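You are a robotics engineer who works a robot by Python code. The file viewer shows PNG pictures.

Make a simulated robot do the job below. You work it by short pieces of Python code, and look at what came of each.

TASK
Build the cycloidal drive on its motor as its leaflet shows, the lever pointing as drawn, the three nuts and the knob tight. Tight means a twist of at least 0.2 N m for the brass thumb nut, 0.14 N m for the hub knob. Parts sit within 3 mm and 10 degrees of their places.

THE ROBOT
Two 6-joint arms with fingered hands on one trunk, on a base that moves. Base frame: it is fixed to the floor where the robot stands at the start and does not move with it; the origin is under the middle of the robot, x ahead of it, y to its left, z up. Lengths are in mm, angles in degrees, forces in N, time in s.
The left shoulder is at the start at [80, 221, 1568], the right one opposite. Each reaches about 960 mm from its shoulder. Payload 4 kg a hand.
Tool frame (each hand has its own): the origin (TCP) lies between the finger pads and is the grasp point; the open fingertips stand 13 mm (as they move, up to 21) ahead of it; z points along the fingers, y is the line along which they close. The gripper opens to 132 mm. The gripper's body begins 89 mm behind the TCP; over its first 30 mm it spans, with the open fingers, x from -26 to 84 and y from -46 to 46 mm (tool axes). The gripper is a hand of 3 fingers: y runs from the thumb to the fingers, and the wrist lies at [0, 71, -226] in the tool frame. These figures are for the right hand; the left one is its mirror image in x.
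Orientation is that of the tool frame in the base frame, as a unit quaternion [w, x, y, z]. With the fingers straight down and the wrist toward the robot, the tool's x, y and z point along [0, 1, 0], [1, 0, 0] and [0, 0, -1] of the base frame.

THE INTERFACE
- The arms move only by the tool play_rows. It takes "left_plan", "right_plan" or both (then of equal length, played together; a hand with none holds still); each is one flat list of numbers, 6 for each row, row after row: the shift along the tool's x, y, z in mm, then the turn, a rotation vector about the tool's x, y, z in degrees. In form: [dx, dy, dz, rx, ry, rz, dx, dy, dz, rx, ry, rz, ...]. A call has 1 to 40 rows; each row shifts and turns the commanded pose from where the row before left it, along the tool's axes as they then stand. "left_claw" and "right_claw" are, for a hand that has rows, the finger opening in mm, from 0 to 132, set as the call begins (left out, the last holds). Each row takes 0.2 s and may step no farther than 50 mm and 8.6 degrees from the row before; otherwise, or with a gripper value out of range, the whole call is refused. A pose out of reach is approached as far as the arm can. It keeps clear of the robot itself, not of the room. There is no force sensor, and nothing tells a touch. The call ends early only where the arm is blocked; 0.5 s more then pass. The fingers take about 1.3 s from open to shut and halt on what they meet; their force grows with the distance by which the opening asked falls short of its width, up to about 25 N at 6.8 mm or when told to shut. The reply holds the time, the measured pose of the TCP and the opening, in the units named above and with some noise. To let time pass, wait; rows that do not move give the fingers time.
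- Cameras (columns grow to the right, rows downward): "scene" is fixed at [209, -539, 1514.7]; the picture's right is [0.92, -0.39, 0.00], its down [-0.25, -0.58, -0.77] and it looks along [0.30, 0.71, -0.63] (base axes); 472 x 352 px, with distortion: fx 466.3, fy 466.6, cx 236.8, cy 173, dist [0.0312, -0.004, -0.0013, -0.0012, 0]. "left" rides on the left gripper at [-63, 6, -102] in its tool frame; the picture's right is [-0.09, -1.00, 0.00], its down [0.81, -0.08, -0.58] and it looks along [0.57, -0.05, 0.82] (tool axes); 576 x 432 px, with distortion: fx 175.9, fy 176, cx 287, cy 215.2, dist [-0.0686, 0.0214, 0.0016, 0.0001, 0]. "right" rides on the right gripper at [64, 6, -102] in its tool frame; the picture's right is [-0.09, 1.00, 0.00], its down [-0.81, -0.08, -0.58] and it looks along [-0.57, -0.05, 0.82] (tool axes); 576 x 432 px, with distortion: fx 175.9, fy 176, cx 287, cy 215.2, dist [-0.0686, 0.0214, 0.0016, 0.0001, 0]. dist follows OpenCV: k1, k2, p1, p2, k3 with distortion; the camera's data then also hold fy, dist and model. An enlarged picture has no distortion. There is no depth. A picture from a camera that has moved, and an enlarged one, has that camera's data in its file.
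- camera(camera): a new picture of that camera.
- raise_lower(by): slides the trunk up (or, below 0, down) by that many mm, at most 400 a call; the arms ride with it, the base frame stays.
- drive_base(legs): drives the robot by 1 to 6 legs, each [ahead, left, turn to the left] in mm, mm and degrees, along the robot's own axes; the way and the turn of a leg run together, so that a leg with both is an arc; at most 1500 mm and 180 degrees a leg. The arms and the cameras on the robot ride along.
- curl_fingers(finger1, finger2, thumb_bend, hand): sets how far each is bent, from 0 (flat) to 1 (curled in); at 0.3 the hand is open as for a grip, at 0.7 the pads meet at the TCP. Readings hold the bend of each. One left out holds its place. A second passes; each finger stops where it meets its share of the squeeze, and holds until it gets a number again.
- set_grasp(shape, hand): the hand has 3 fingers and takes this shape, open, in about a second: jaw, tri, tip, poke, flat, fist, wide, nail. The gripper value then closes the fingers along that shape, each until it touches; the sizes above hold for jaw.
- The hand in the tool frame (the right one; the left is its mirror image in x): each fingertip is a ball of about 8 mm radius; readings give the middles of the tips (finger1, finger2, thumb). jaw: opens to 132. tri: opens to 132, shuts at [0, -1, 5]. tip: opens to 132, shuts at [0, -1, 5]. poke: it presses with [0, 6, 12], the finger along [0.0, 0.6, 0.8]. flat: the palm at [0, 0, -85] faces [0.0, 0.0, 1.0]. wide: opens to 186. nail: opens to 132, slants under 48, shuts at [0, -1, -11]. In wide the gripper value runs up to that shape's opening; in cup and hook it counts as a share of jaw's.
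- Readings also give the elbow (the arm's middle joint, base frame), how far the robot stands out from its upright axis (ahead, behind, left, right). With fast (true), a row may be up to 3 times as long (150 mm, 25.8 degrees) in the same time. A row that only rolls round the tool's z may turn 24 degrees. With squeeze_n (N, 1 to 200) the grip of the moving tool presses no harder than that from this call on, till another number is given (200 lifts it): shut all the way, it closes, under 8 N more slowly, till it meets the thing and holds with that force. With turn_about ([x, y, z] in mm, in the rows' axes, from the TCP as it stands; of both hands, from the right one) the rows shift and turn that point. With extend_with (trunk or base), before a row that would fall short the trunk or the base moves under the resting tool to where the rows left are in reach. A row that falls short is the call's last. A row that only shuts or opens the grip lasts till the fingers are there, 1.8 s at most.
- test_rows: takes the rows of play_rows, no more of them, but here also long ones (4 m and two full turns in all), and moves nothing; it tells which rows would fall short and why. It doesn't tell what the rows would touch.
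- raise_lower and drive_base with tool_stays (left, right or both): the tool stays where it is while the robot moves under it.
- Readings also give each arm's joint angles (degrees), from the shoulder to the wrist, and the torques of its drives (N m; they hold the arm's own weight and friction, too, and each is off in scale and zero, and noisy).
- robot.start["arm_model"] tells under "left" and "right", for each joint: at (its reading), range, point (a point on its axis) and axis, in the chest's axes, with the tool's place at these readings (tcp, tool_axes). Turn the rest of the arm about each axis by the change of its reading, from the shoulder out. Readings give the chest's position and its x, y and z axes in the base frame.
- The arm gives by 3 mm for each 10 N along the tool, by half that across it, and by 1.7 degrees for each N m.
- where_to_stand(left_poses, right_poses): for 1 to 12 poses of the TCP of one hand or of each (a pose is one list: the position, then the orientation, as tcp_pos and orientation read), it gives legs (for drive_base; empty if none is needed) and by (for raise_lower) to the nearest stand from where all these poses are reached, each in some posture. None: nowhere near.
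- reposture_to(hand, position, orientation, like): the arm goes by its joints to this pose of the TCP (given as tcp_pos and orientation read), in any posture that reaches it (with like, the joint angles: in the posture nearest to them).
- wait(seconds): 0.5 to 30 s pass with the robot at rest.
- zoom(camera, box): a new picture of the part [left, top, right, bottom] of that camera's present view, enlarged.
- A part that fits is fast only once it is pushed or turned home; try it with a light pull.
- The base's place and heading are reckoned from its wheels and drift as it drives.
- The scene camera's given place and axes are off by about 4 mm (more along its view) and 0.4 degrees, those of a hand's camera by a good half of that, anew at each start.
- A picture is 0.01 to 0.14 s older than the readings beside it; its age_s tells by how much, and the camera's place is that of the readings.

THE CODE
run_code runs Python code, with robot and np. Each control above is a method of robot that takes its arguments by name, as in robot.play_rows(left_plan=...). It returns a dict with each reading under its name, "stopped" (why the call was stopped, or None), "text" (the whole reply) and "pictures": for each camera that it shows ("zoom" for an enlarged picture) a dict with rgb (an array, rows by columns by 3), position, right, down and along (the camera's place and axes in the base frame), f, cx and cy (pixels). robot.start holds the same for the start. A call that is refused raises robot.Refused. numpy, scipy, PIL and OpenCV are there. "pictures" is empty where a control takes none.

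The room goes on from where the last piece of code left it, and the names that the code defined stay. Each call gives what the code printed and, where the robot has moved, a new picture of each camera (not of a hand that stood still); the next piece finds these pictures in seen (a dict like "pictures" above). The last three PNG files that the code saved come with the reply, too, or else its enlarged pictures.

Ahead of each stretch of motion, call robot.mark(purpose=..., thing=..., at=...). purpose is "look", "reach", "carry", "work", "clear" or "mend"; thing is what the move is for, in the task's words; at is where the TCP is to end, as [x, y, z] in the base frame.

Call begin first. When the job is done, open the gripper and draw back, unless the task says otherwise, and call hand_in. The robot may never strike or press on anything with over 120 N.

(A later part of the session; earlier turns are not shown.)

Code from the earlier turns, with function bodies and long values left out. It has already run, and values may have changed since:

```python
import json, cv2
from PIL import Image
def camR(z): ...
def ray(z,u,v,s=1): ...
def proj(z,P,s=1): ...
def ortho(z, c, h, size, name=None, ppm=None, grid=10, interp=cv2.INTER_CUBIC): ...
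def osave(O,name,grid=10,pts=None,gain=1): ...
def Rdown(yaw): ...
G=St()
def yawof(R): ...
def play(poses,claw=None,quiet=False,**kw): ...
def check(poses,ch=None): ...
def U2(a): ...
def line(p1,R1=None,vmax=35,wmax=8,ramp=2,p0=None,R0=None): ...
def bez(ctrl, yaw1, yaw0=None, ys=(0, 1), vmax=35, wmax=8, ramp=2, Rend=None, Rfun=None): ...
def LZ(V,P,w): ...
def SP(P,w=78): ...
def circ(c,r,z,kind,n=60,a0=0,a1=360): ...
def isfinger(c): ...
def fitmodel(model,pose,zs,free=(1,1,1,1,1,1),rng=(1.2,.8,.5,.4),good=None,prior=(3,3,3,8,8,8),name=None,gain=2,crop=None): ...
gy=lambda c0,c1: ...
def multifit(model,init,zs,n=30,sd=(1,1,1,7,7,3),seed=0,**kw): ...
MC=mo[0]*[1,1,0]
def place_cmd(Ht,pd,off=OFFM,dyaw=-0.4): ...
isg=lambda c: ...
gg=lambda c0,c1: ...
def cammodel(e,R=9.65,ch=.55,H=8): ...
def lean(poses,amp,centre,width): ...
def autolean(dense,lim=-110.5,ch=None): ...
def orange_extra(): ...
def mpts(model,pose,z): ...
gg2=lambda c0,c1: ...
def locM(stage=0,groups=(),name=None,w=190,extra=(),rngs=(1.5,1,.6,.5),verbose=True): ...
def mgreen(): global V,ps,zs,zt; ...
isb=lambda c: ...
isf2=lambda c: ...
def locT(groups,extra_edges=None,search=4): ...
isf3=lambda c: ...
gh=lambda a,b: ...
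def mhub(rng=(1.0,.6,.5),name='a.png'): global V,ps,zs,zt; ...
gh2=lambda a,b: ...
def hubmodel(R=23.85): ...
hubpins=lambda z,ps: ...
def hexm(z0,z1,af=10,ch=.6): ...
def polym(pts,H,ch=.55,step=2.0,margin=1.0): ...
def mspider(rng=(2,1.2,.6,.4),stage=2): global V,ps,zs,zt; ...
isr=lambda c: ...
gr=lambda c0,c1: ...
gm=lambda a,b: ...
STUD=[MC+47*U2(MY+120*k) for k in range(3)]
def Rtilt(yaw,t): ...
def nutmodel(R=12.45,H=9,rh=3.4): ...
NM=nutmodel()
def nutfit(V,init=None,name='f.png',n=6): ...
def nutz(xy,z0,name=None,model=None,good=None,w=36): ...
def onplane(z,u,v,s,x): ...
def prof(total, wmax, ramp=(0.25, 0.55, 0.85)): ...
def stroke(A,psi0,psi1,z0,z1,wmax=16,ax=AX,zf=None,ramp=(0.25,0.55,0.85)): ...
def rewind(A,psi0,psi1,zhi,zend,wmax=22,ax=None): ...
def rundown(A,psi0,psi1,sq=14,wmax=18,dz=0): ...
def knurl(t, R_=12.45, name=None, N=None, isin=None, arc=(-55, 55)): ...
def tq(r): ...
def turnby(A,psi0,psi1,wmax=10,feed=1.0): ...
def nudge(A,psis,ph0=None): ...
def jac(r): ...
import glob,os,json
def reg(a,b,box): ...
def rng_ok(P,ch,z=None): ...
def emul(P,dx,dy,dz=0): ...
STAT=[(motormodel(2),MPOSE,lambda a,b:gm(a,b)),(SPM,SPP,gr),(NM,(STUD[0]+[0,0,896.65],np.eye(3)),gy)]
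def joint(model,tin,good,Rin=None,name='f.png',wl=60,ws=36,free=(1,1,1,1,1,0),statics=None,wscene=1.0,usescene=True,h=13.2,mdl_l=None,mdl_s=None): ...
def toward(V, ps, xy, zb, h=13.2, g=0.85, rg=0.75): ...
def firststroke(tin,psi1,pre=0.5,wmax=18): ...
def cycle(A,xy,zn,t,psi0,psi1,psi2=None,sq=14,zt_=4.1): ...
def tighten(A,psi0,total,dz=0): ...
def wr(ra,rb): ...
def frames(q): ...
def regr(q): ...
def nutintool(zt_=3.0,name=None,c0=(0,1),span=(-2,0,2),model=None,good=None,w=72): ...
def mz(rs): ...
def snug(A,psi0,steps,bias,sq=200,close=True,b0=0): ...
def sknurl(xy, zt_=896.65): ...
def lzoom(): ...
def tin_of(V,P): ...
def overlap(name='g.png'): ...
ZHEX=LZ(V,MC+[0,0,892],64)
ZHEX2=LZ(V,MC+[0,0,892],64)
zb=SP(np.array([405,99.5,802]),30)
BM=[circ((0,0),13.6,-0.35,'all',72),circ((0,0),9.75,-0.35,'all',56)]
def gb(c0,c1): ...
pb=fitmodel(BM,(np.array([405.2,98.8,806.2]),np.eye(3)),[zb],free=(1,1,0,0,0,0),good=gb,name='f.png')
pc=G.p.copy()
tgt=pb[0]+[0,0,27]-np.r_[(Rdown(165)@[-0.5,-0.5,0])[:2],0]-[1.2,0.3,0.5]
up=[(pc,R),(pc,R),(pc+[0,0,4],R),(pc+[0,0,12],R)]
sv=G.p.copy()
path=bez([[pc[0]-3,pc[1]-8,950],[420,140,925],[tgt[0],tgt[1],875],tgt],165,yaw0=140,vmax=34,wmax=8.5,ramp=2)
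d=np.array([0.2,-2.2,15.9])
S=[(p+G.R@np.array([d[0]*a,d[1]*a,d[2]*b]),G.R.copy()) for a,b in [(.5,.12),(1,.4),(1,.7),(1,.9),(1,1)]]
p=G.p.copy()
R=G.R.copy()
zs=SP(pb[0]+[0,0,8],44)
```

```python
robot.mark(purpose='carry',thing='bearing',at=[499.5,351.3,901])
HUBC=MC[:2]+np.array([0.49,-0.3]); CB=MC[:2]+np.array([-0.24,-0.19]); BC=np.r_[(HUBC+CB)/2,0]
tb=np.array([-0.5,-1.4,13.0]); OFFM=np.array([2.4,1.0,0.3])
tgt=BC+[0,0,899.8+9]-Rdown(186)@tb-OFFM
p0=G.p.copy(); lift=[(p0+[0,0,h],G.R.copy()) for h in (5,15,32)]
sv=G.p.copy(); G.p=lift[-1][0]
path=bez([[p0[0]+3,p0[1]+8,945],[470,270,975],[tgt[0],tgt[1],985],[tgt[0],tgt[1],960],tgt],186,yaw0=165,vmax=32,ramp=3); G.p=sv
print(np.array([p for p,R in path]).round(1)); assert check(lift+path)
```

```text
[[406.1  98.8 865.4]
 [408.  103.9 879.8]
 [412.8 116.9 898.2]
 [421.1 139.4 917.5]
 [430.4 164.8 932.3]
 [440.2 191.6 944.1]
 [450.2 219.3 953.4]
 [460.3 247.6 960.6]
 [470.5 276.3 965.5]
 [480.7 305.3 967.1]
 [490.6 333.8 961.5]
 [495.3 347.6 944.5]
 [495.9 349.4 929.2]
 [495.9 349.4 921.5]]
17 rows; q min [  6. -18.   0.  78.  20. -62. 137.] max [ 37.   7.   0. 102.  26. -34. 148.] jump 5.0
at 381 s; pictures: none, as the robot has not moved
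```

```python
for k in range(3): STAT[2+k]=(NM,(STUD[k]+[0,0,896.56],np.eye(3)),gy)
r=play(lift+path)
V,ps=joint(BM,tb,gb,wl=72,ws=36,h=9)
```

```text
t 384.5 stop None | tcp [496.6 349.3 921.8] yaw -174.73 | err [ 0.72 -0.12  0.3 ] [ 0.17 -0.15 -0.73] | w 18.0
   tips [[-11.7, 14.4, 5.1], [11.4, 15.1, 5.2], [0.1, -15.4, 3.7]] q [37.3, 6.0, 0.0, 79.2, 25.7, -52.3, 138.0] chest [18.9, -129.7, 1584.2]
n [84, 54, 112, 77, 55] [55, 57] med 0.100 | tcp [497.91 350.06 921.15] tcp-cmd [ 2.03  0.64 -0.35] rot [ 0.04 -0.27 -0.95]
   p [499.64 350.42 907.57] heading 0.0 tilt 0.5 toward -22 | bottom [499.57 350.44 898.57] | in tool [-0.2  -1.69 13.59]
at 385 s; pictures: scene, left, f.png
```

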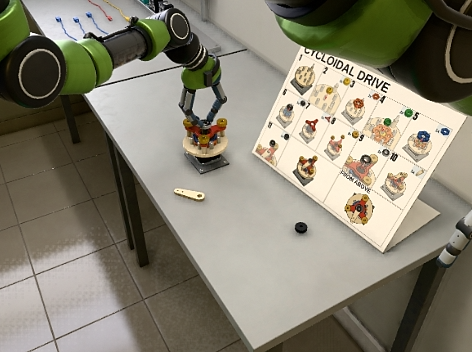

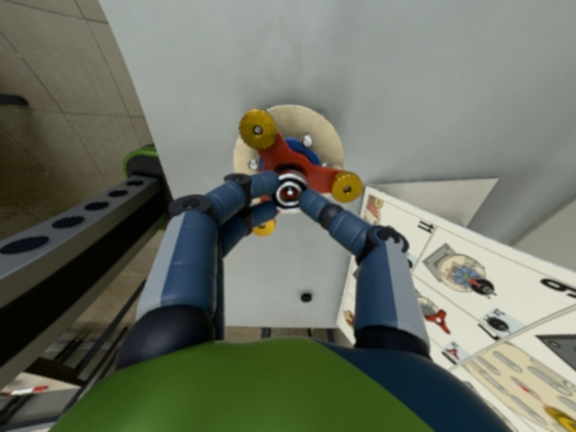

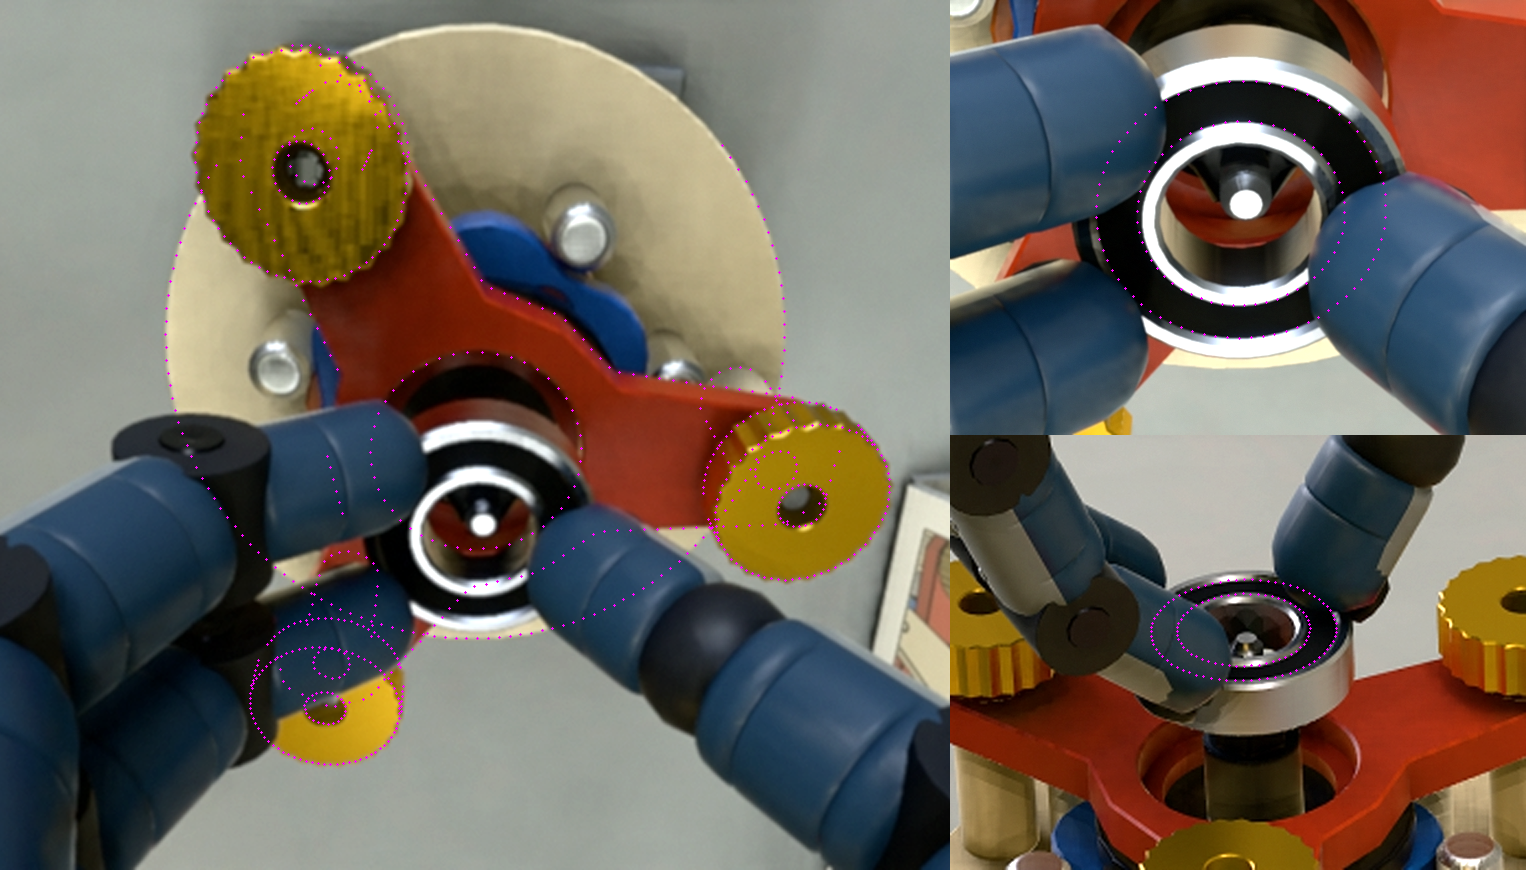

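```python
def blob(z,P,rad=3.0,thr=0.8):
    uv=proj(z,P)[0]; ppm=z['f']/((np.array(P)-z['position'])@camR(z))[2]; g=z['rgb'].astype(float).sum(2)
    yy,xx=np.mgrid[:g.shape[0],:g.shape[1]]; m=(xx-uv[0])**2+(yy-uv[1])**2<(rad*ppm)**2
    b=(m&(g>thr*g[m].max())).astype(np.uint8); n,lab,st,ce=cv2.connectedComponentsWithStats(b); k=1+np.argmax(st[1:,4]); return ce[k],np.sqrt(st[k,4]/np.pi)/ppm
top=np.r_[HUBC,904.8]; zl=LZ(V,top,60); rays=[]
for z in (ZHEX,ZHEX2,zl):
    c,rr=blob(z,top); o,d=ray(z,*c); rays.append((o,d)); print(c,rr,o+d*(904.8-o[2])/d[2])
A=sum(np.eye(3)-np.outer(d,d) for o,d in rays); b=sum((np.eye(3)-np.outer(d,d))@o for o,d in rays); print(np.linalg.solve(A,b))
O1=ortho(ZHEX,HUBC,896.0,22,ppm=32); O2=ortho(ZHEX2,HUBC,896.0,22,ppm=32)
hx=np.vstack([np.linspace(HUBC+5.55*U2(7.45+60*k)[:2],HUBC+5.55*U2(67.45+60*k)[:2],12) for k in range(6)])
osave(O1,'a.png',grid=5,pts=hx,gain=2.5); osave(O2,'b.png',grid=5,pts=hx,gain=3.5)
Image.fromarray(np.hstack([np.array(Image.open(f)) for f in ('a.png','b.png')])).save('a.png'); os.remove('b.png')
```

```text
[305.57 243.94] 1.5600906918264306 [499.82 350.93 904.8 ]
[314.42 266.19] 1.5471295347459064 [500.12 350.7  904.8 ]
[288.94 224.39] 1.3809965533951225 [500.16 350.57 904.8 ]
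[500.03 350.92 905.61]
at 385 s; pictures: a.png
```

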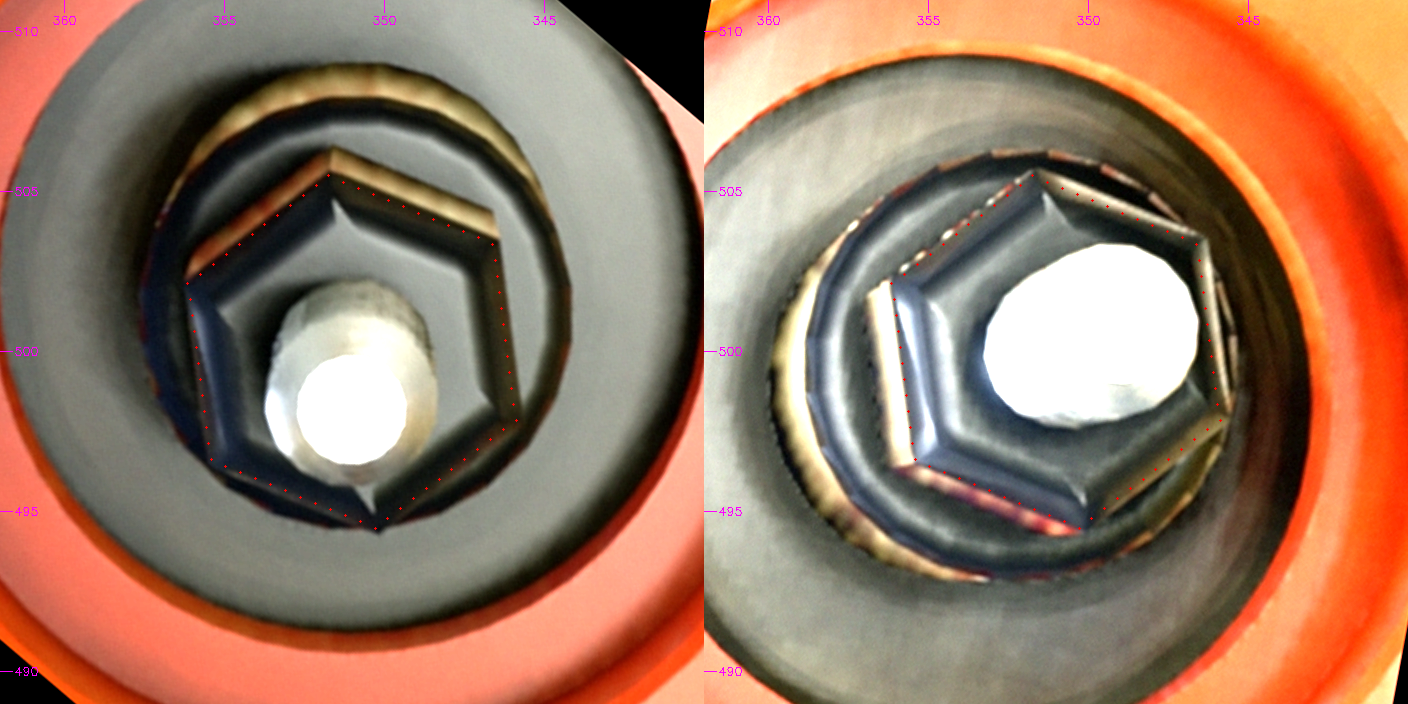

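```python
p=G.p.copy();R=G.R.copy()
r=play([(p+[.3,.45,-dz],R) for dz in (1.2,3.4,5.8,7.6,8.5)])
V,ps=joint(BM,[-0.2,-1.7,13.6],gb,wl=72,ws=36,h=9)
```

```text
t 385.6 stop None | tcp [498.4 349.6 913.3] yaw -174.73 | err [ 2.22 -0.27  0.3 ] [ 0.17 -0.15 -0.73] | w 18.0
   tips [[-11.7, 14.4, 5.1], [11.4, 15.1, 5.2], [0.1, -15.4, 3.7]] q [37.2, 6.4, 0.0, 77.5, 26.1, -51.0, 137.3] chest [19.0, -129.6, 1584.2]
n [77, 56, 114, 82, 73] [55, 64] med 0.105 | tcp [499.26 350.22 913.81] tcp-cmd [3.08 0.35 0.81] rot [ 0.09 -0.32 -0.91]
   p [501.02 350.61 900.36] heading 0.0 tilt 0.3 toward -48 | bottom [500.99 350.65 891.36] | in tool [-0.22 -1.71 13.46]
at 386 s; pictures: scene, left, f.png
```

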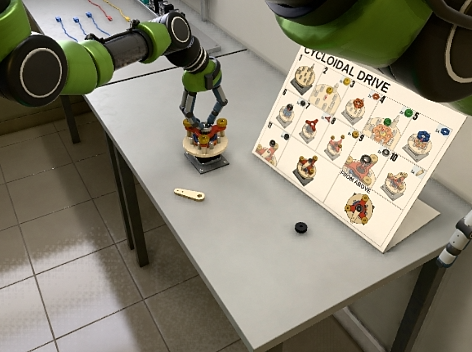

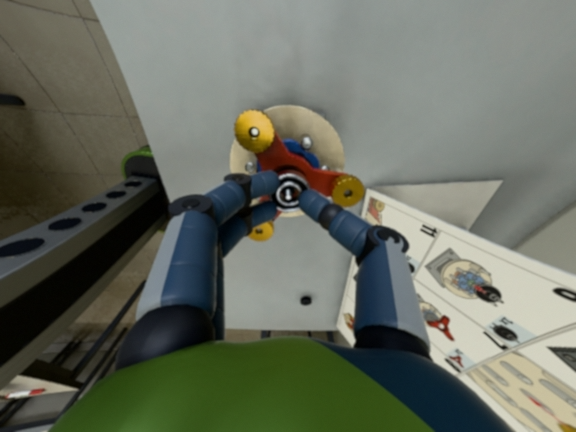

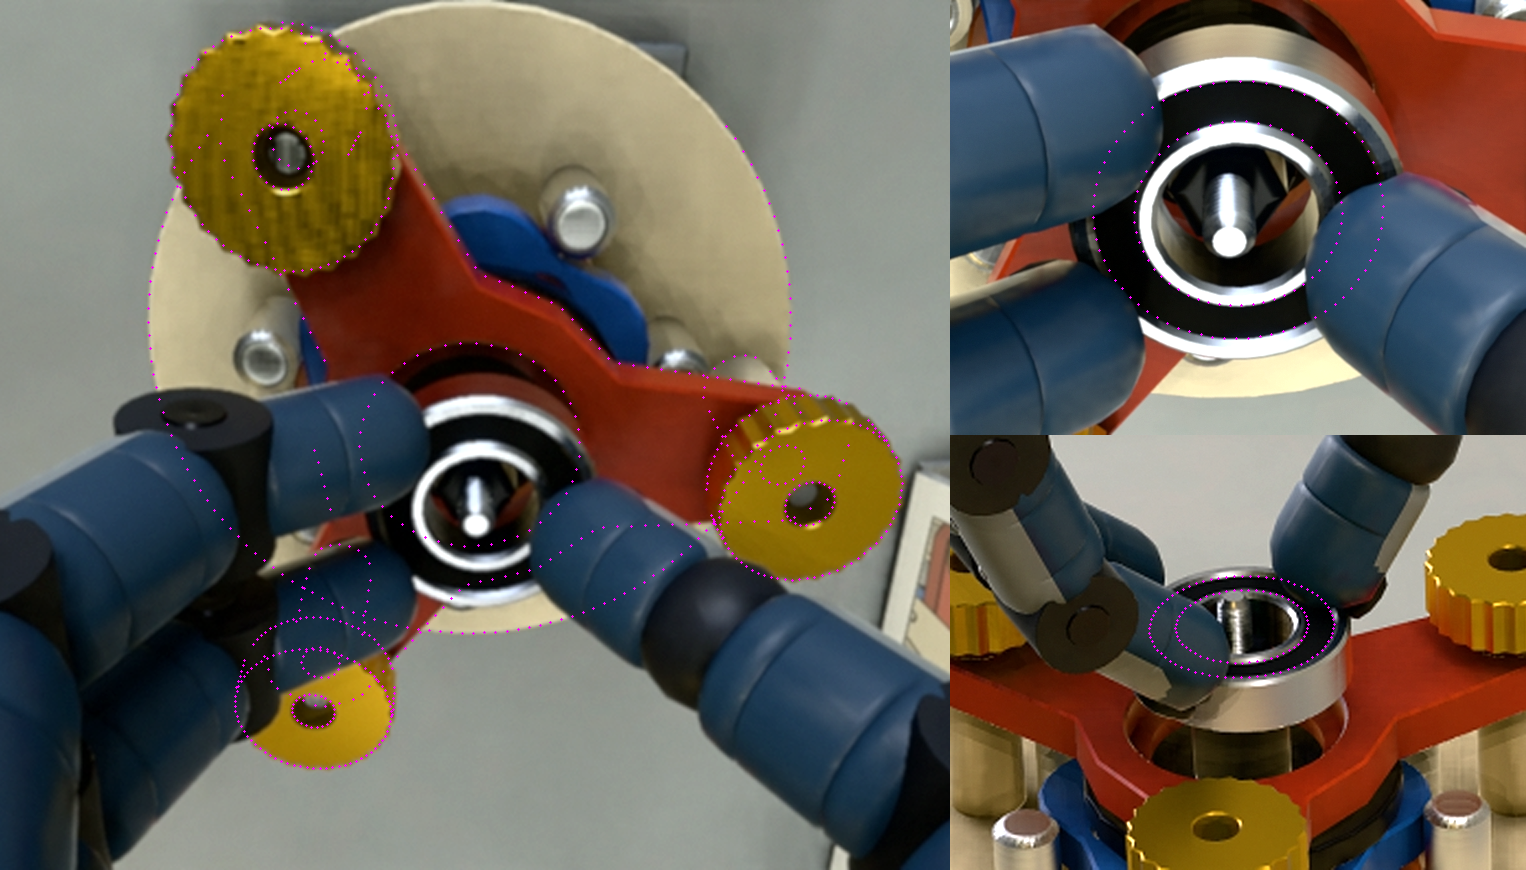

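```python
import inspect
print(G.p, yawof(G.R))
```

```text
[496.18 349.87 913.  ] -174.0
at 386 s; pictures: none, as the robot has not moved
```

```python
V,ps=joint(BM,[-0.2,-1.7,13.5],gb,wl=72,ws=36,h=9)
print(HUBC,CB,BC)
z=SP([499.5,351,890],90); Image.fromarray(z['rgb']).resize((944,704),Image.LANCZOS).save('s.png')
```

```text
n [79, 54, 116, 78, 73] [58, 62] med 0.106 | tcp [499.24 350.24 913.82] tcp-cmd [3.06 0.37 0.82] rot [ 0.06 -0.34 -0.93]
   p [501.02 350.62 900.35] heading 0.0 tilt 0.3 toward -53 | bottom [501.   350.65 891.35] | in tool [-0.21 -1.73 13.48]
[499.99 351.01] [499.26 351.12] [499.62 351.06   0.  ]
at 386 s; pictures: f.png, s.png
```

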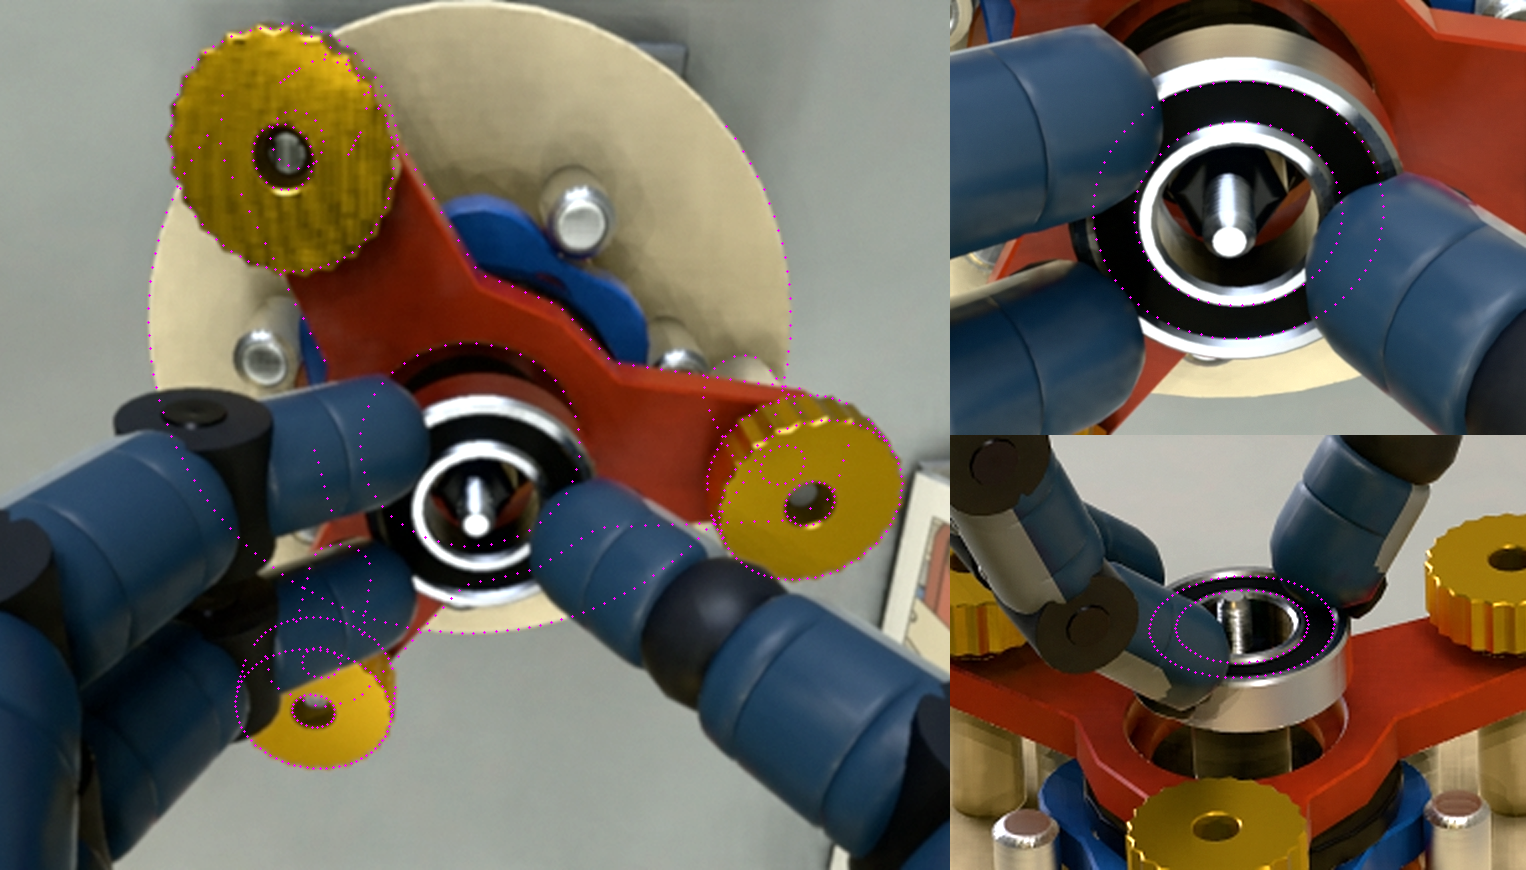

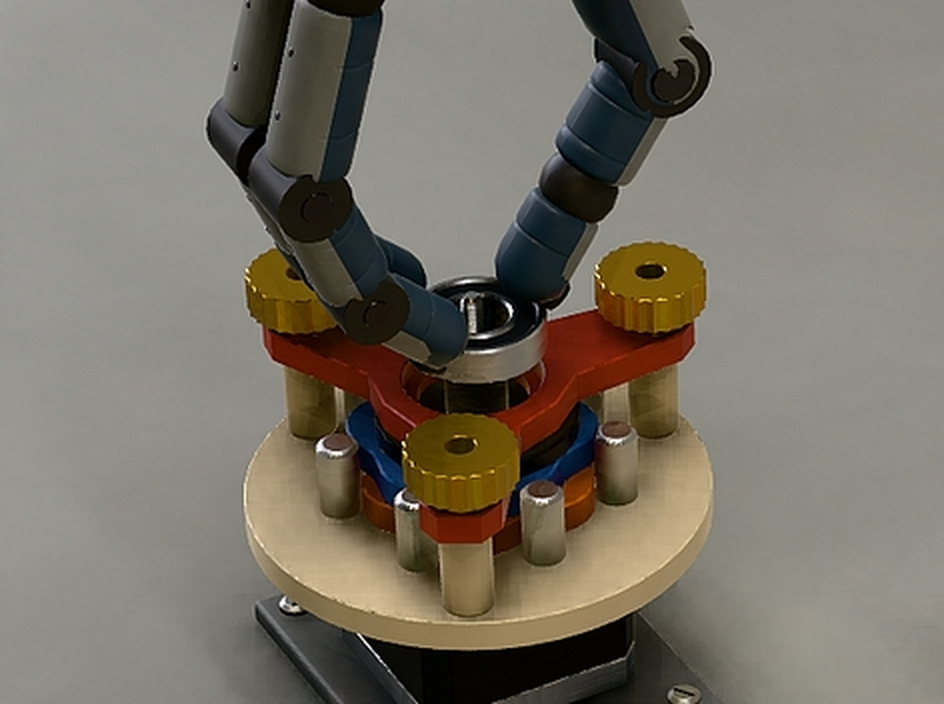

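```python
robot.mark(purpose='carry',thing='bearing',at=[495.3,350.2,903.0])
p1,R1=toward(V,ps,[499.85,351.0],889.4,h=9,g=0.85,rg=0.5)
print(p1-G.p)
r=play(line(p1,R1,vmax=1.0,ramp=1),quiet=True); print(r['t'],r['left_width'],tq(r))
V,ps=joint(BM,[-0.2,-1.7,13.5],gb,wl=72,ws=36,h=9)
```

```text
[-1.01  0.34 -1.95]
387.0 18.0 tq [0.26, 0.56, -0.2] yawerr -0.73
n [75, 49, 109, 80, 86] [60, 49] med 0.106 | tcp [496.97 350.55 910.25] tcp-cmd [ 1.8   0.35 -0.8 ] rot [ 0.16 -0.34 -0.91]
   p [498.78 350.91 896.72] heading 0.0 tilt 0.3 toward -39 | bottom [498.74 350.94 887.72] | in tool [-0.19 -1.73 13.54]
at 387 s; pictures: scene, left, f.png
```

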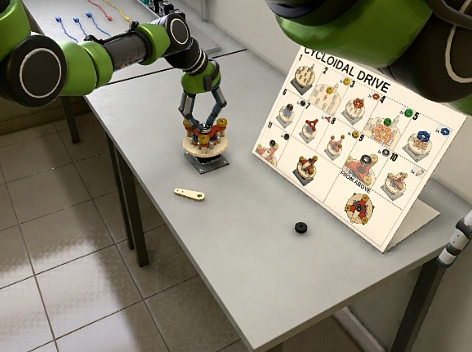

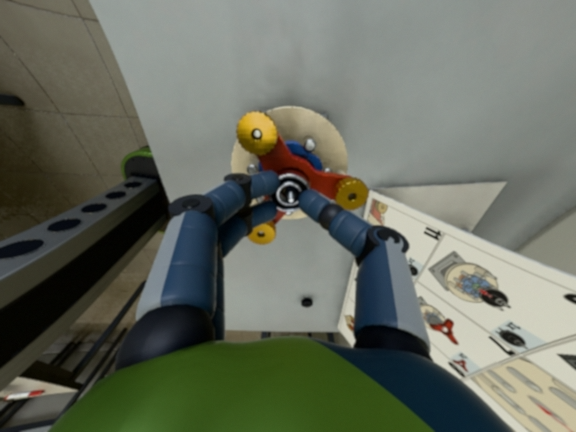

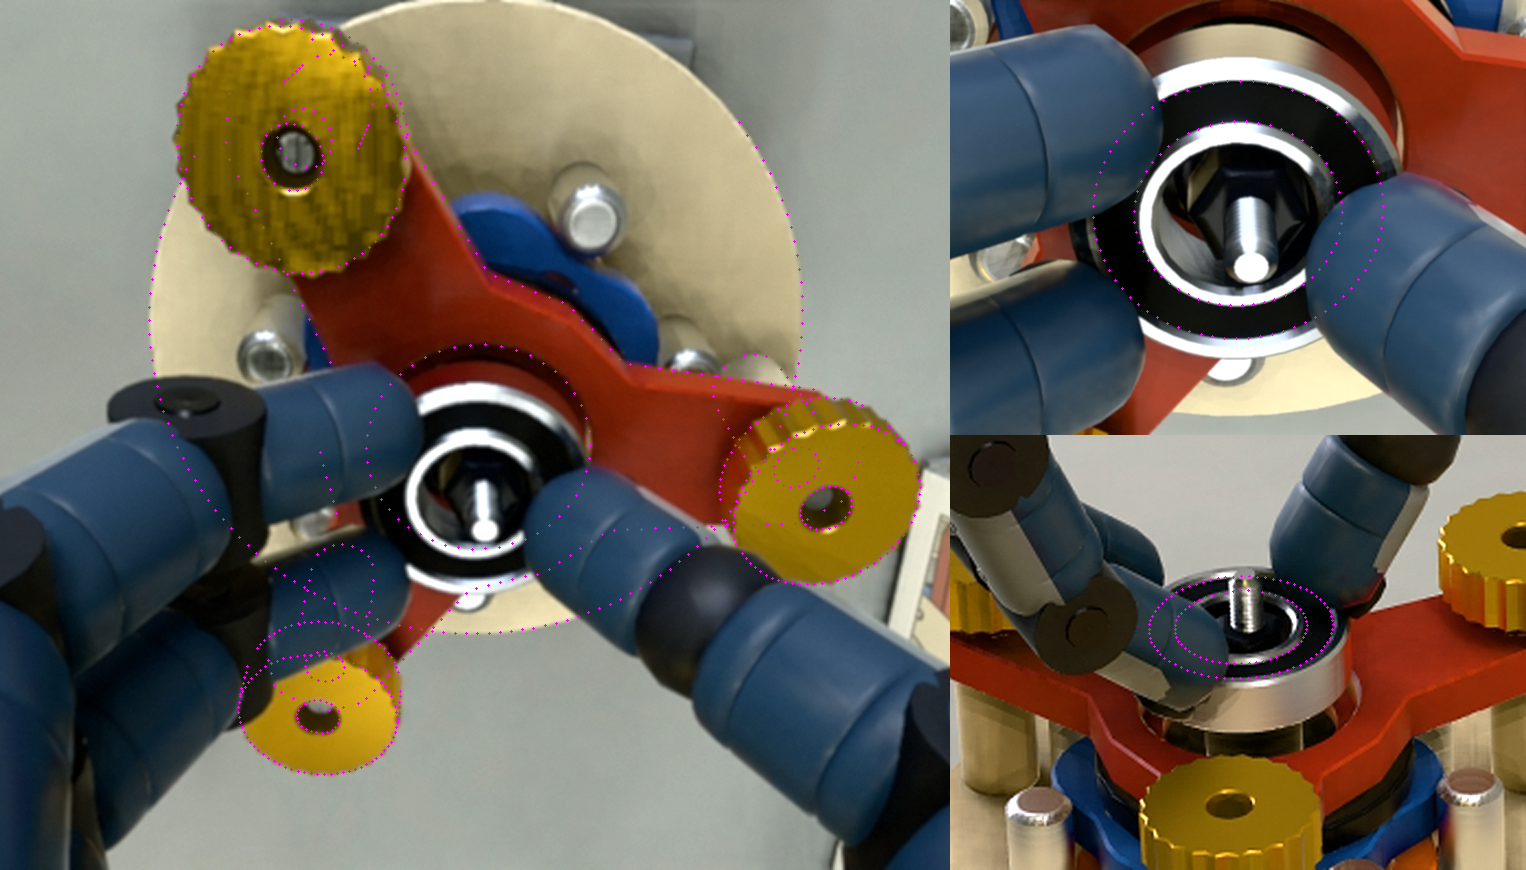

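```python
p1,R1=toward(V,ps,[499.45,351.1],885.3,h=9,g=0.75,rg=0.5)
print(p1-G.p)
pm=G.p+np.r_[(p1-G.p)[:2]*0.8,-0.3]
r=play([(pm,R1)]+line(p1,R1,vmax=1.1,ramp=1,p0=pm,R0=R1),quiet=True); print(r['t'],r['left_width'],tq(r))
V,ps=joint(BM,[-0.2,-1.7,13.5],gb,wl=72,ws=36,h=9)
```

```text
[ 0.49  0.16 -2.43]
388.1 18.1 tq [0.34, 0.64, -0.25] yawerr -0.73
n [73, 54, 102, 84, 85] [64, 47] med 0.110 | tcp [497.9  351.08 908.37] tcp-cmd [ 2.24  0.71 -0.25] rot [ 0.28 -0.18 -0.93]
   p [499.7  351.5  894.83] heading -0.0 tilt 0.3 toward -147 | bottom [499.74 351.52 885.83] | in tool [-0.25 -1.75 13.55]
at 388 s; pictures: scene, f.png
```

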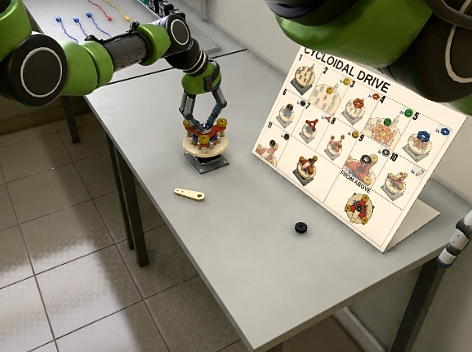

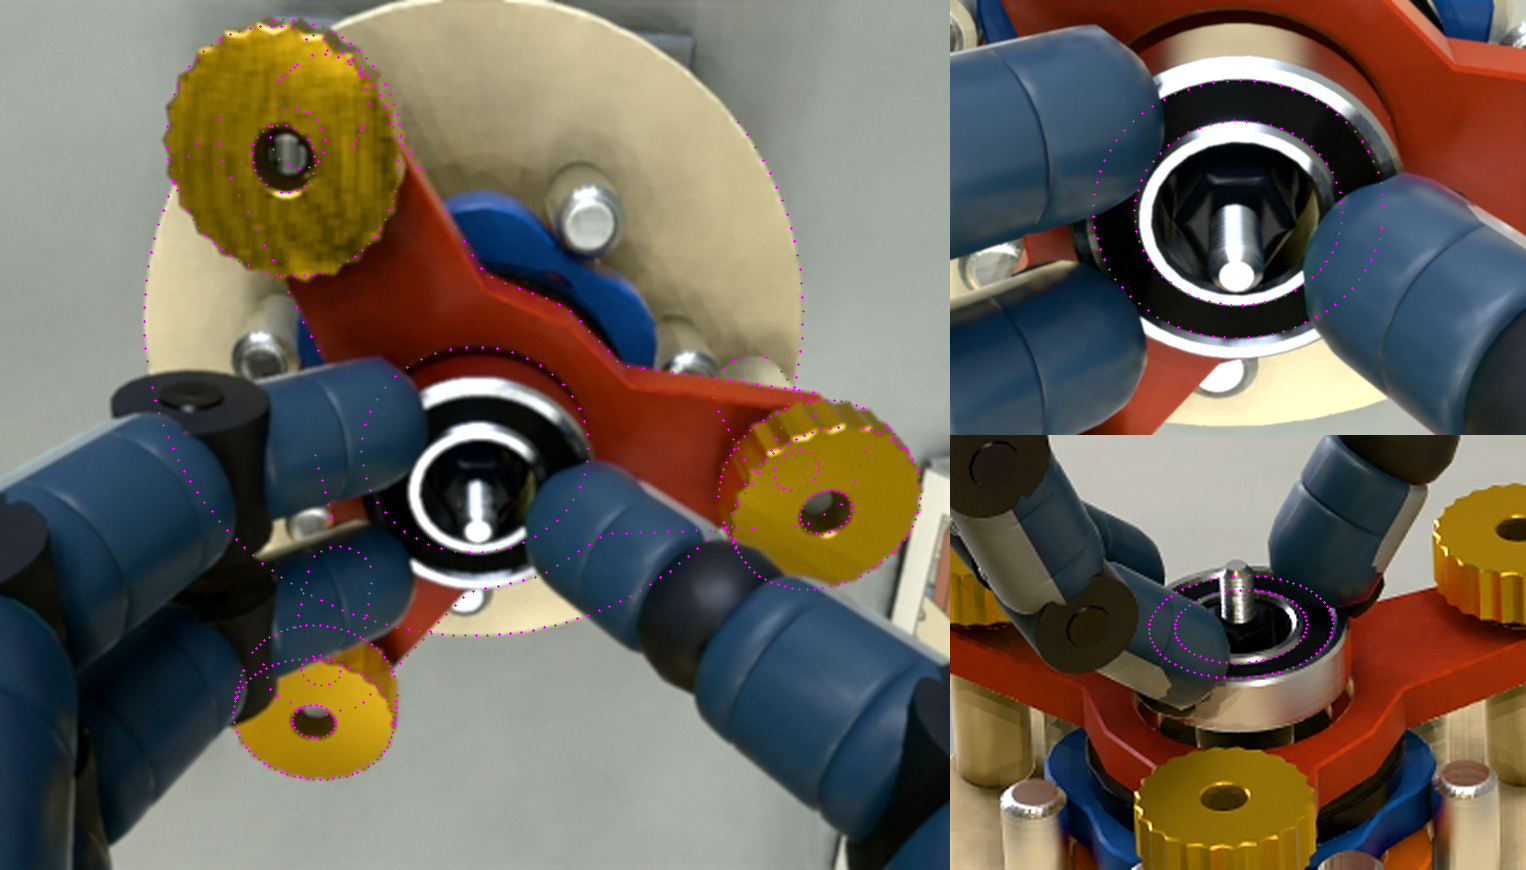

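```python
p1,R1=toward(V,ps,[499.35,351.1],881.8,h=9,g=0.6,rg=0.3)
print(p1-G.p)
pm=G.p+np.r_[(p1-G.p)[:2],-0.6]
r=play([(pm,R1)]+line(p1,R1,vmax=1.0,ramp=1,p0=pm,R0=R1),quiet=True); print(r['t'],r['left_width'],tq(r))
V,ps=joint(BM,[-0.2,-1.7,13.5],gb,wl=72,ws=36,h=9)
```

```text
[-0.21 -0.24 -4.03]
389.7 18.0 tq [0.37, 0.74, -0.38] yawerr -0.73
n [72, 40, 94, 85, 93] [62, 33] med 0.107 | tcp [498.26 351.19 905.03] tcp-cmd [2.81 1.06 0.44] rot [ 0.3  -0.34 -0.94]
   p [499.98 351.59 891.52] heading 0.0 tilt 0.8 toward 173 | bottom [500.1  351.58 882.52] | in tool [-0.25 -1.63 13.53]
at 390 s; pictures: scene, left, f.png
```

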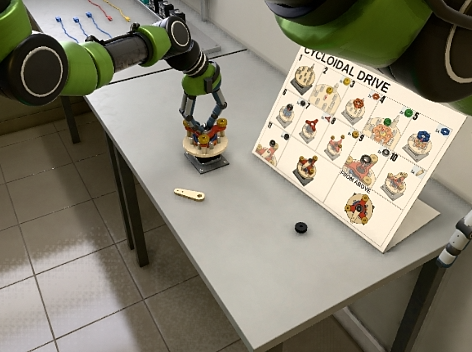

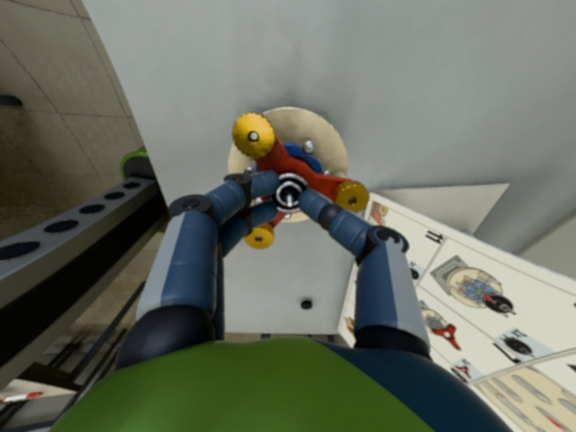

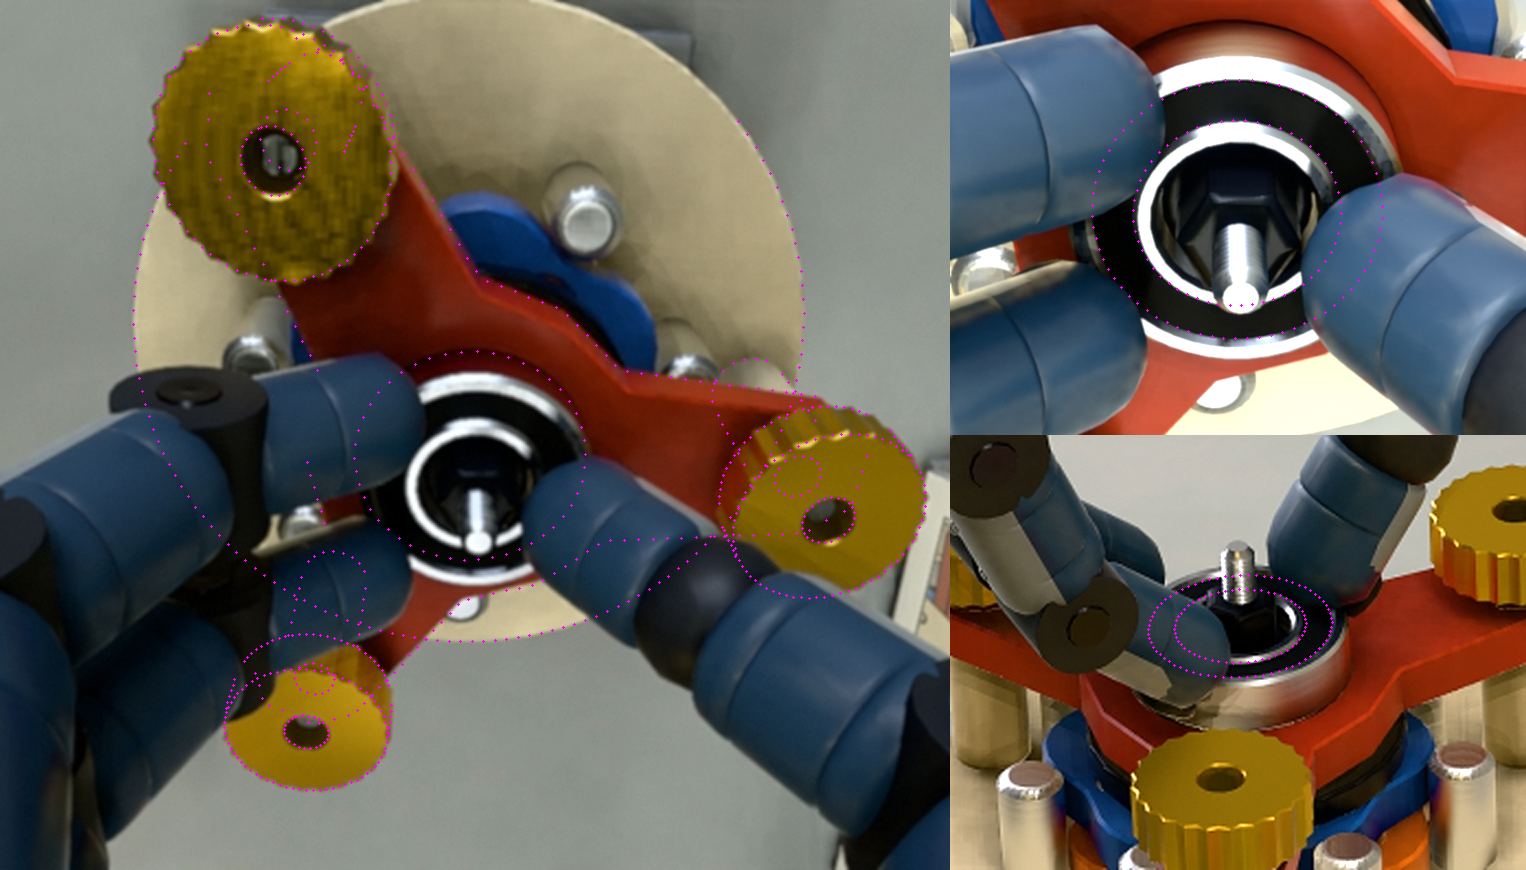

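```python
p1,R1=toward(V,ps,[499.35,351.15],879.6,h=9,g=0.6,rg=0.0)
print(p1-G.p)
pm=G.p+np.r_[(p1-G.p)[:2],-0.6]
r=play([(pm,R1)]+line(p1,R1,vmax=0.9,ramp=1,p0=pm,R0=R1),quiet=True); print(r['t'],r['left_width'],tq(r))
V,ps=joint(BM,[-0.2,-1.7,13.5],gb,wl=72,ws=36,h=9)
```

```text
[-0.45 -0.26 -2.92]
391.2 13.8 tq [0.17, 0.23, -0.28] yawerr -0.73
n [70, 38, 101, 79, 66] [33, 38] med 0.116 | tcp [498.45 350.24 902.45] tcp-cmd [3.44 0.37 0.78] rot [ 0.34 -0.27 -0.96]
   p [499.41 351.65 888.58] heading 0.1 tilt 7.7 toward -8 | bottom [498.21 351.81 879.66] | in tool [-1.3  -0.99 13.88]
at 391 s; pictures: scene, left, f.png
```

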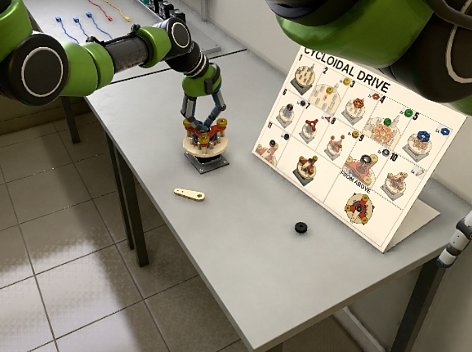

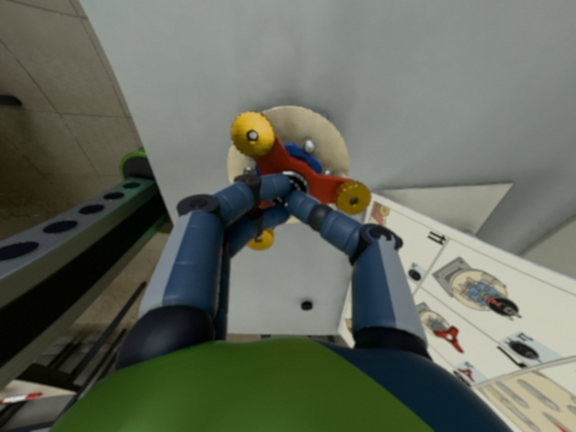

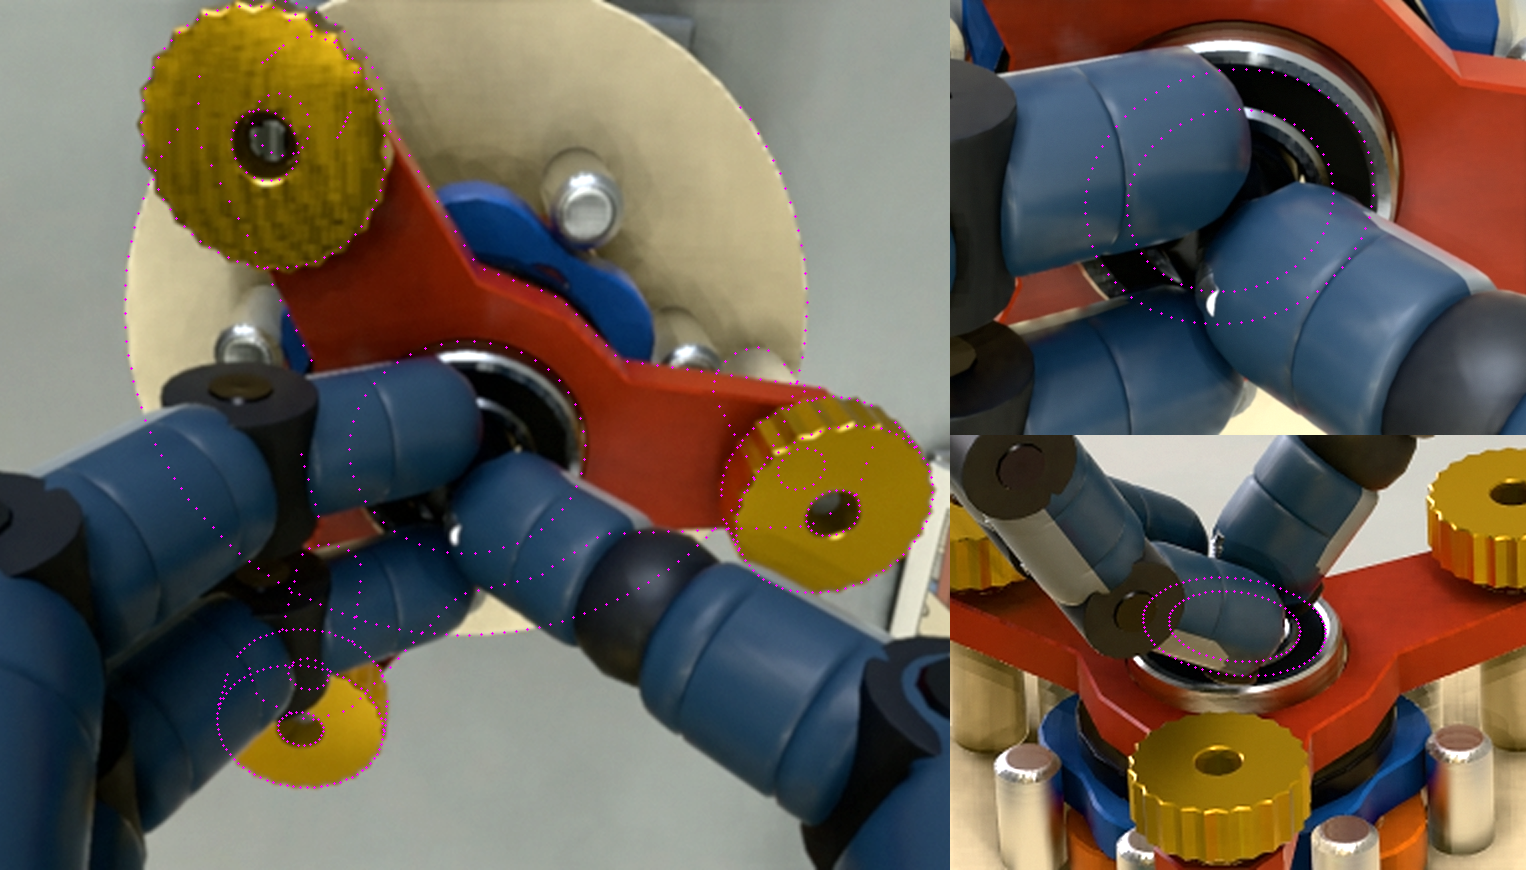

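```python
z=SP([499.5,351,886],36); Image.fromarray(z['rgb']).resize((1180,880),Image.LANCZOS).save('s.png')
print(BM[0][0].shape if hasattr(BM[0][0],'shape') else BM)
print(G.last['left_fingertips'])
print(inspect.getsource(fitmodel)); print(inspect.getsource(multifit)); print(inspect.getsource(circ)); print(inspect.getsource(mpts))
print(G.last['text'])
```

```text
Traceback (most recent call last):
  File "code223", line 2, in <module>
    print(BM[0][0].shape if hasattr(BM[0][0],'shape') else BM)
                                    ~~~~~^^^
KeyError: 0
at 391 s; pictures: s.png
```

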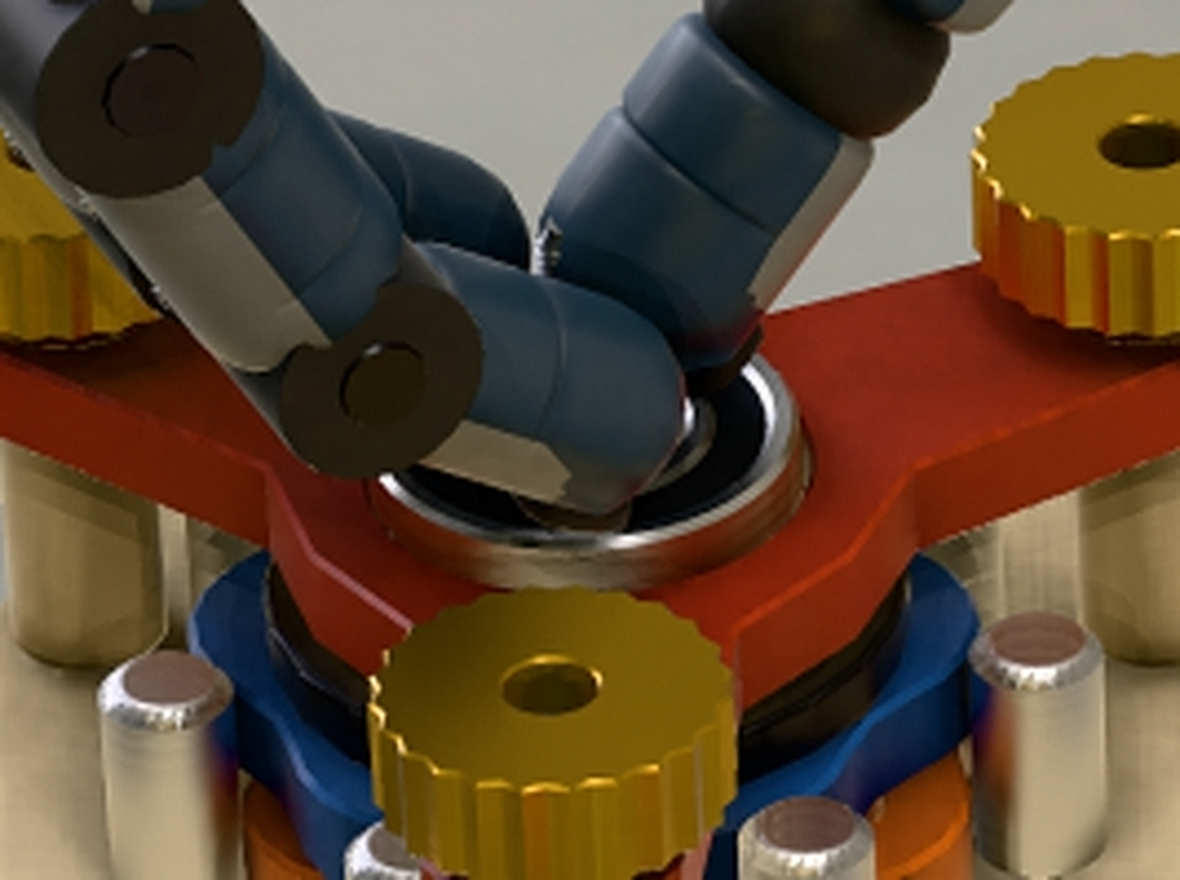

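```python
print([{k:(v if np.size(v)<5 else np.shape(v)) for k,v in m.items()} for m in BM])
print(G.last['left_fingertips'])
print(G.last['text'])
```

```text
[{'P': (72, 3), 'T': (72, 3), 'N': (72, 3), 'kind': 'all'}, {'P': (56, 3), 'T': (56, 3), 'N': (56, 3), 'kind': 'all'}]
[[-12.2, 8.0, 1.8], [11.9, 5.3, 2.8], [-0.7, -7.8, -0.7]]
t: 391.2
left_tcp_pos: [497.2, 348.6, 903.2]
left_orientation: [-0.002, 0.739, -0.674, 0.002]
left_width: 13.8
left_shape: jaw
left_bend: [0.71, 0.72, 0.67]
left_fingertips: [[-12.2, 8.0, 1.8], [11.9, 5.3, 2.8], [-0.7, -7.8, -0.7]]
left_joint angles: [37.3, 6.7, 0.0, 75.1, 26.9, -49.2, 136.1]
left_joint torques: [1.77, 6.71, -0.66, 6.33, 0.17, 0.23, -0.28]
left_elbow: [160.2, 139.9, 1216.4]
right_tcp_pos: [677.0, -282.7, 1059.1]
right_orientation: [-0.001, 0.707, 0.707, -0.002]
right_width: 131.9
right_shape: jaw
right_bend: [0.3, 0.3, 0.3]
right_fingertips: [[12.2, 73.8, 5.6], [-12.6, 73.9, 5.6], [-0.1, -75.2, 4.2]]
right_joint angles: [-5.9, 57.6, 0.0, 16.7, 4.1, -114.1, 6.2]
right_joint torques: [0.3, 24.15, 0.34, 4.93, 0.09, -0.64, 0.18]
right_elbow: [429.9, -316.1, 1417.1]
left joints allow a turn about the tool's z of: [320.0, -20.0]
trunk travel left (down, up): [-837.0, 3.0]
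robot x, y, heading: [11.5, -128.8, -0.1]
stands out: [794.0, 290.0, 568.0, 299.0]
chest position: [18.9, -130.1, 1584.2]
chest axes: [[1.0, 0.0009, -0.003], [-0.0009, 1.0, -0.0005], [0.003, 0.0005, 1.0]]
at 391 s; pictures: none, as the robot has not moved
```

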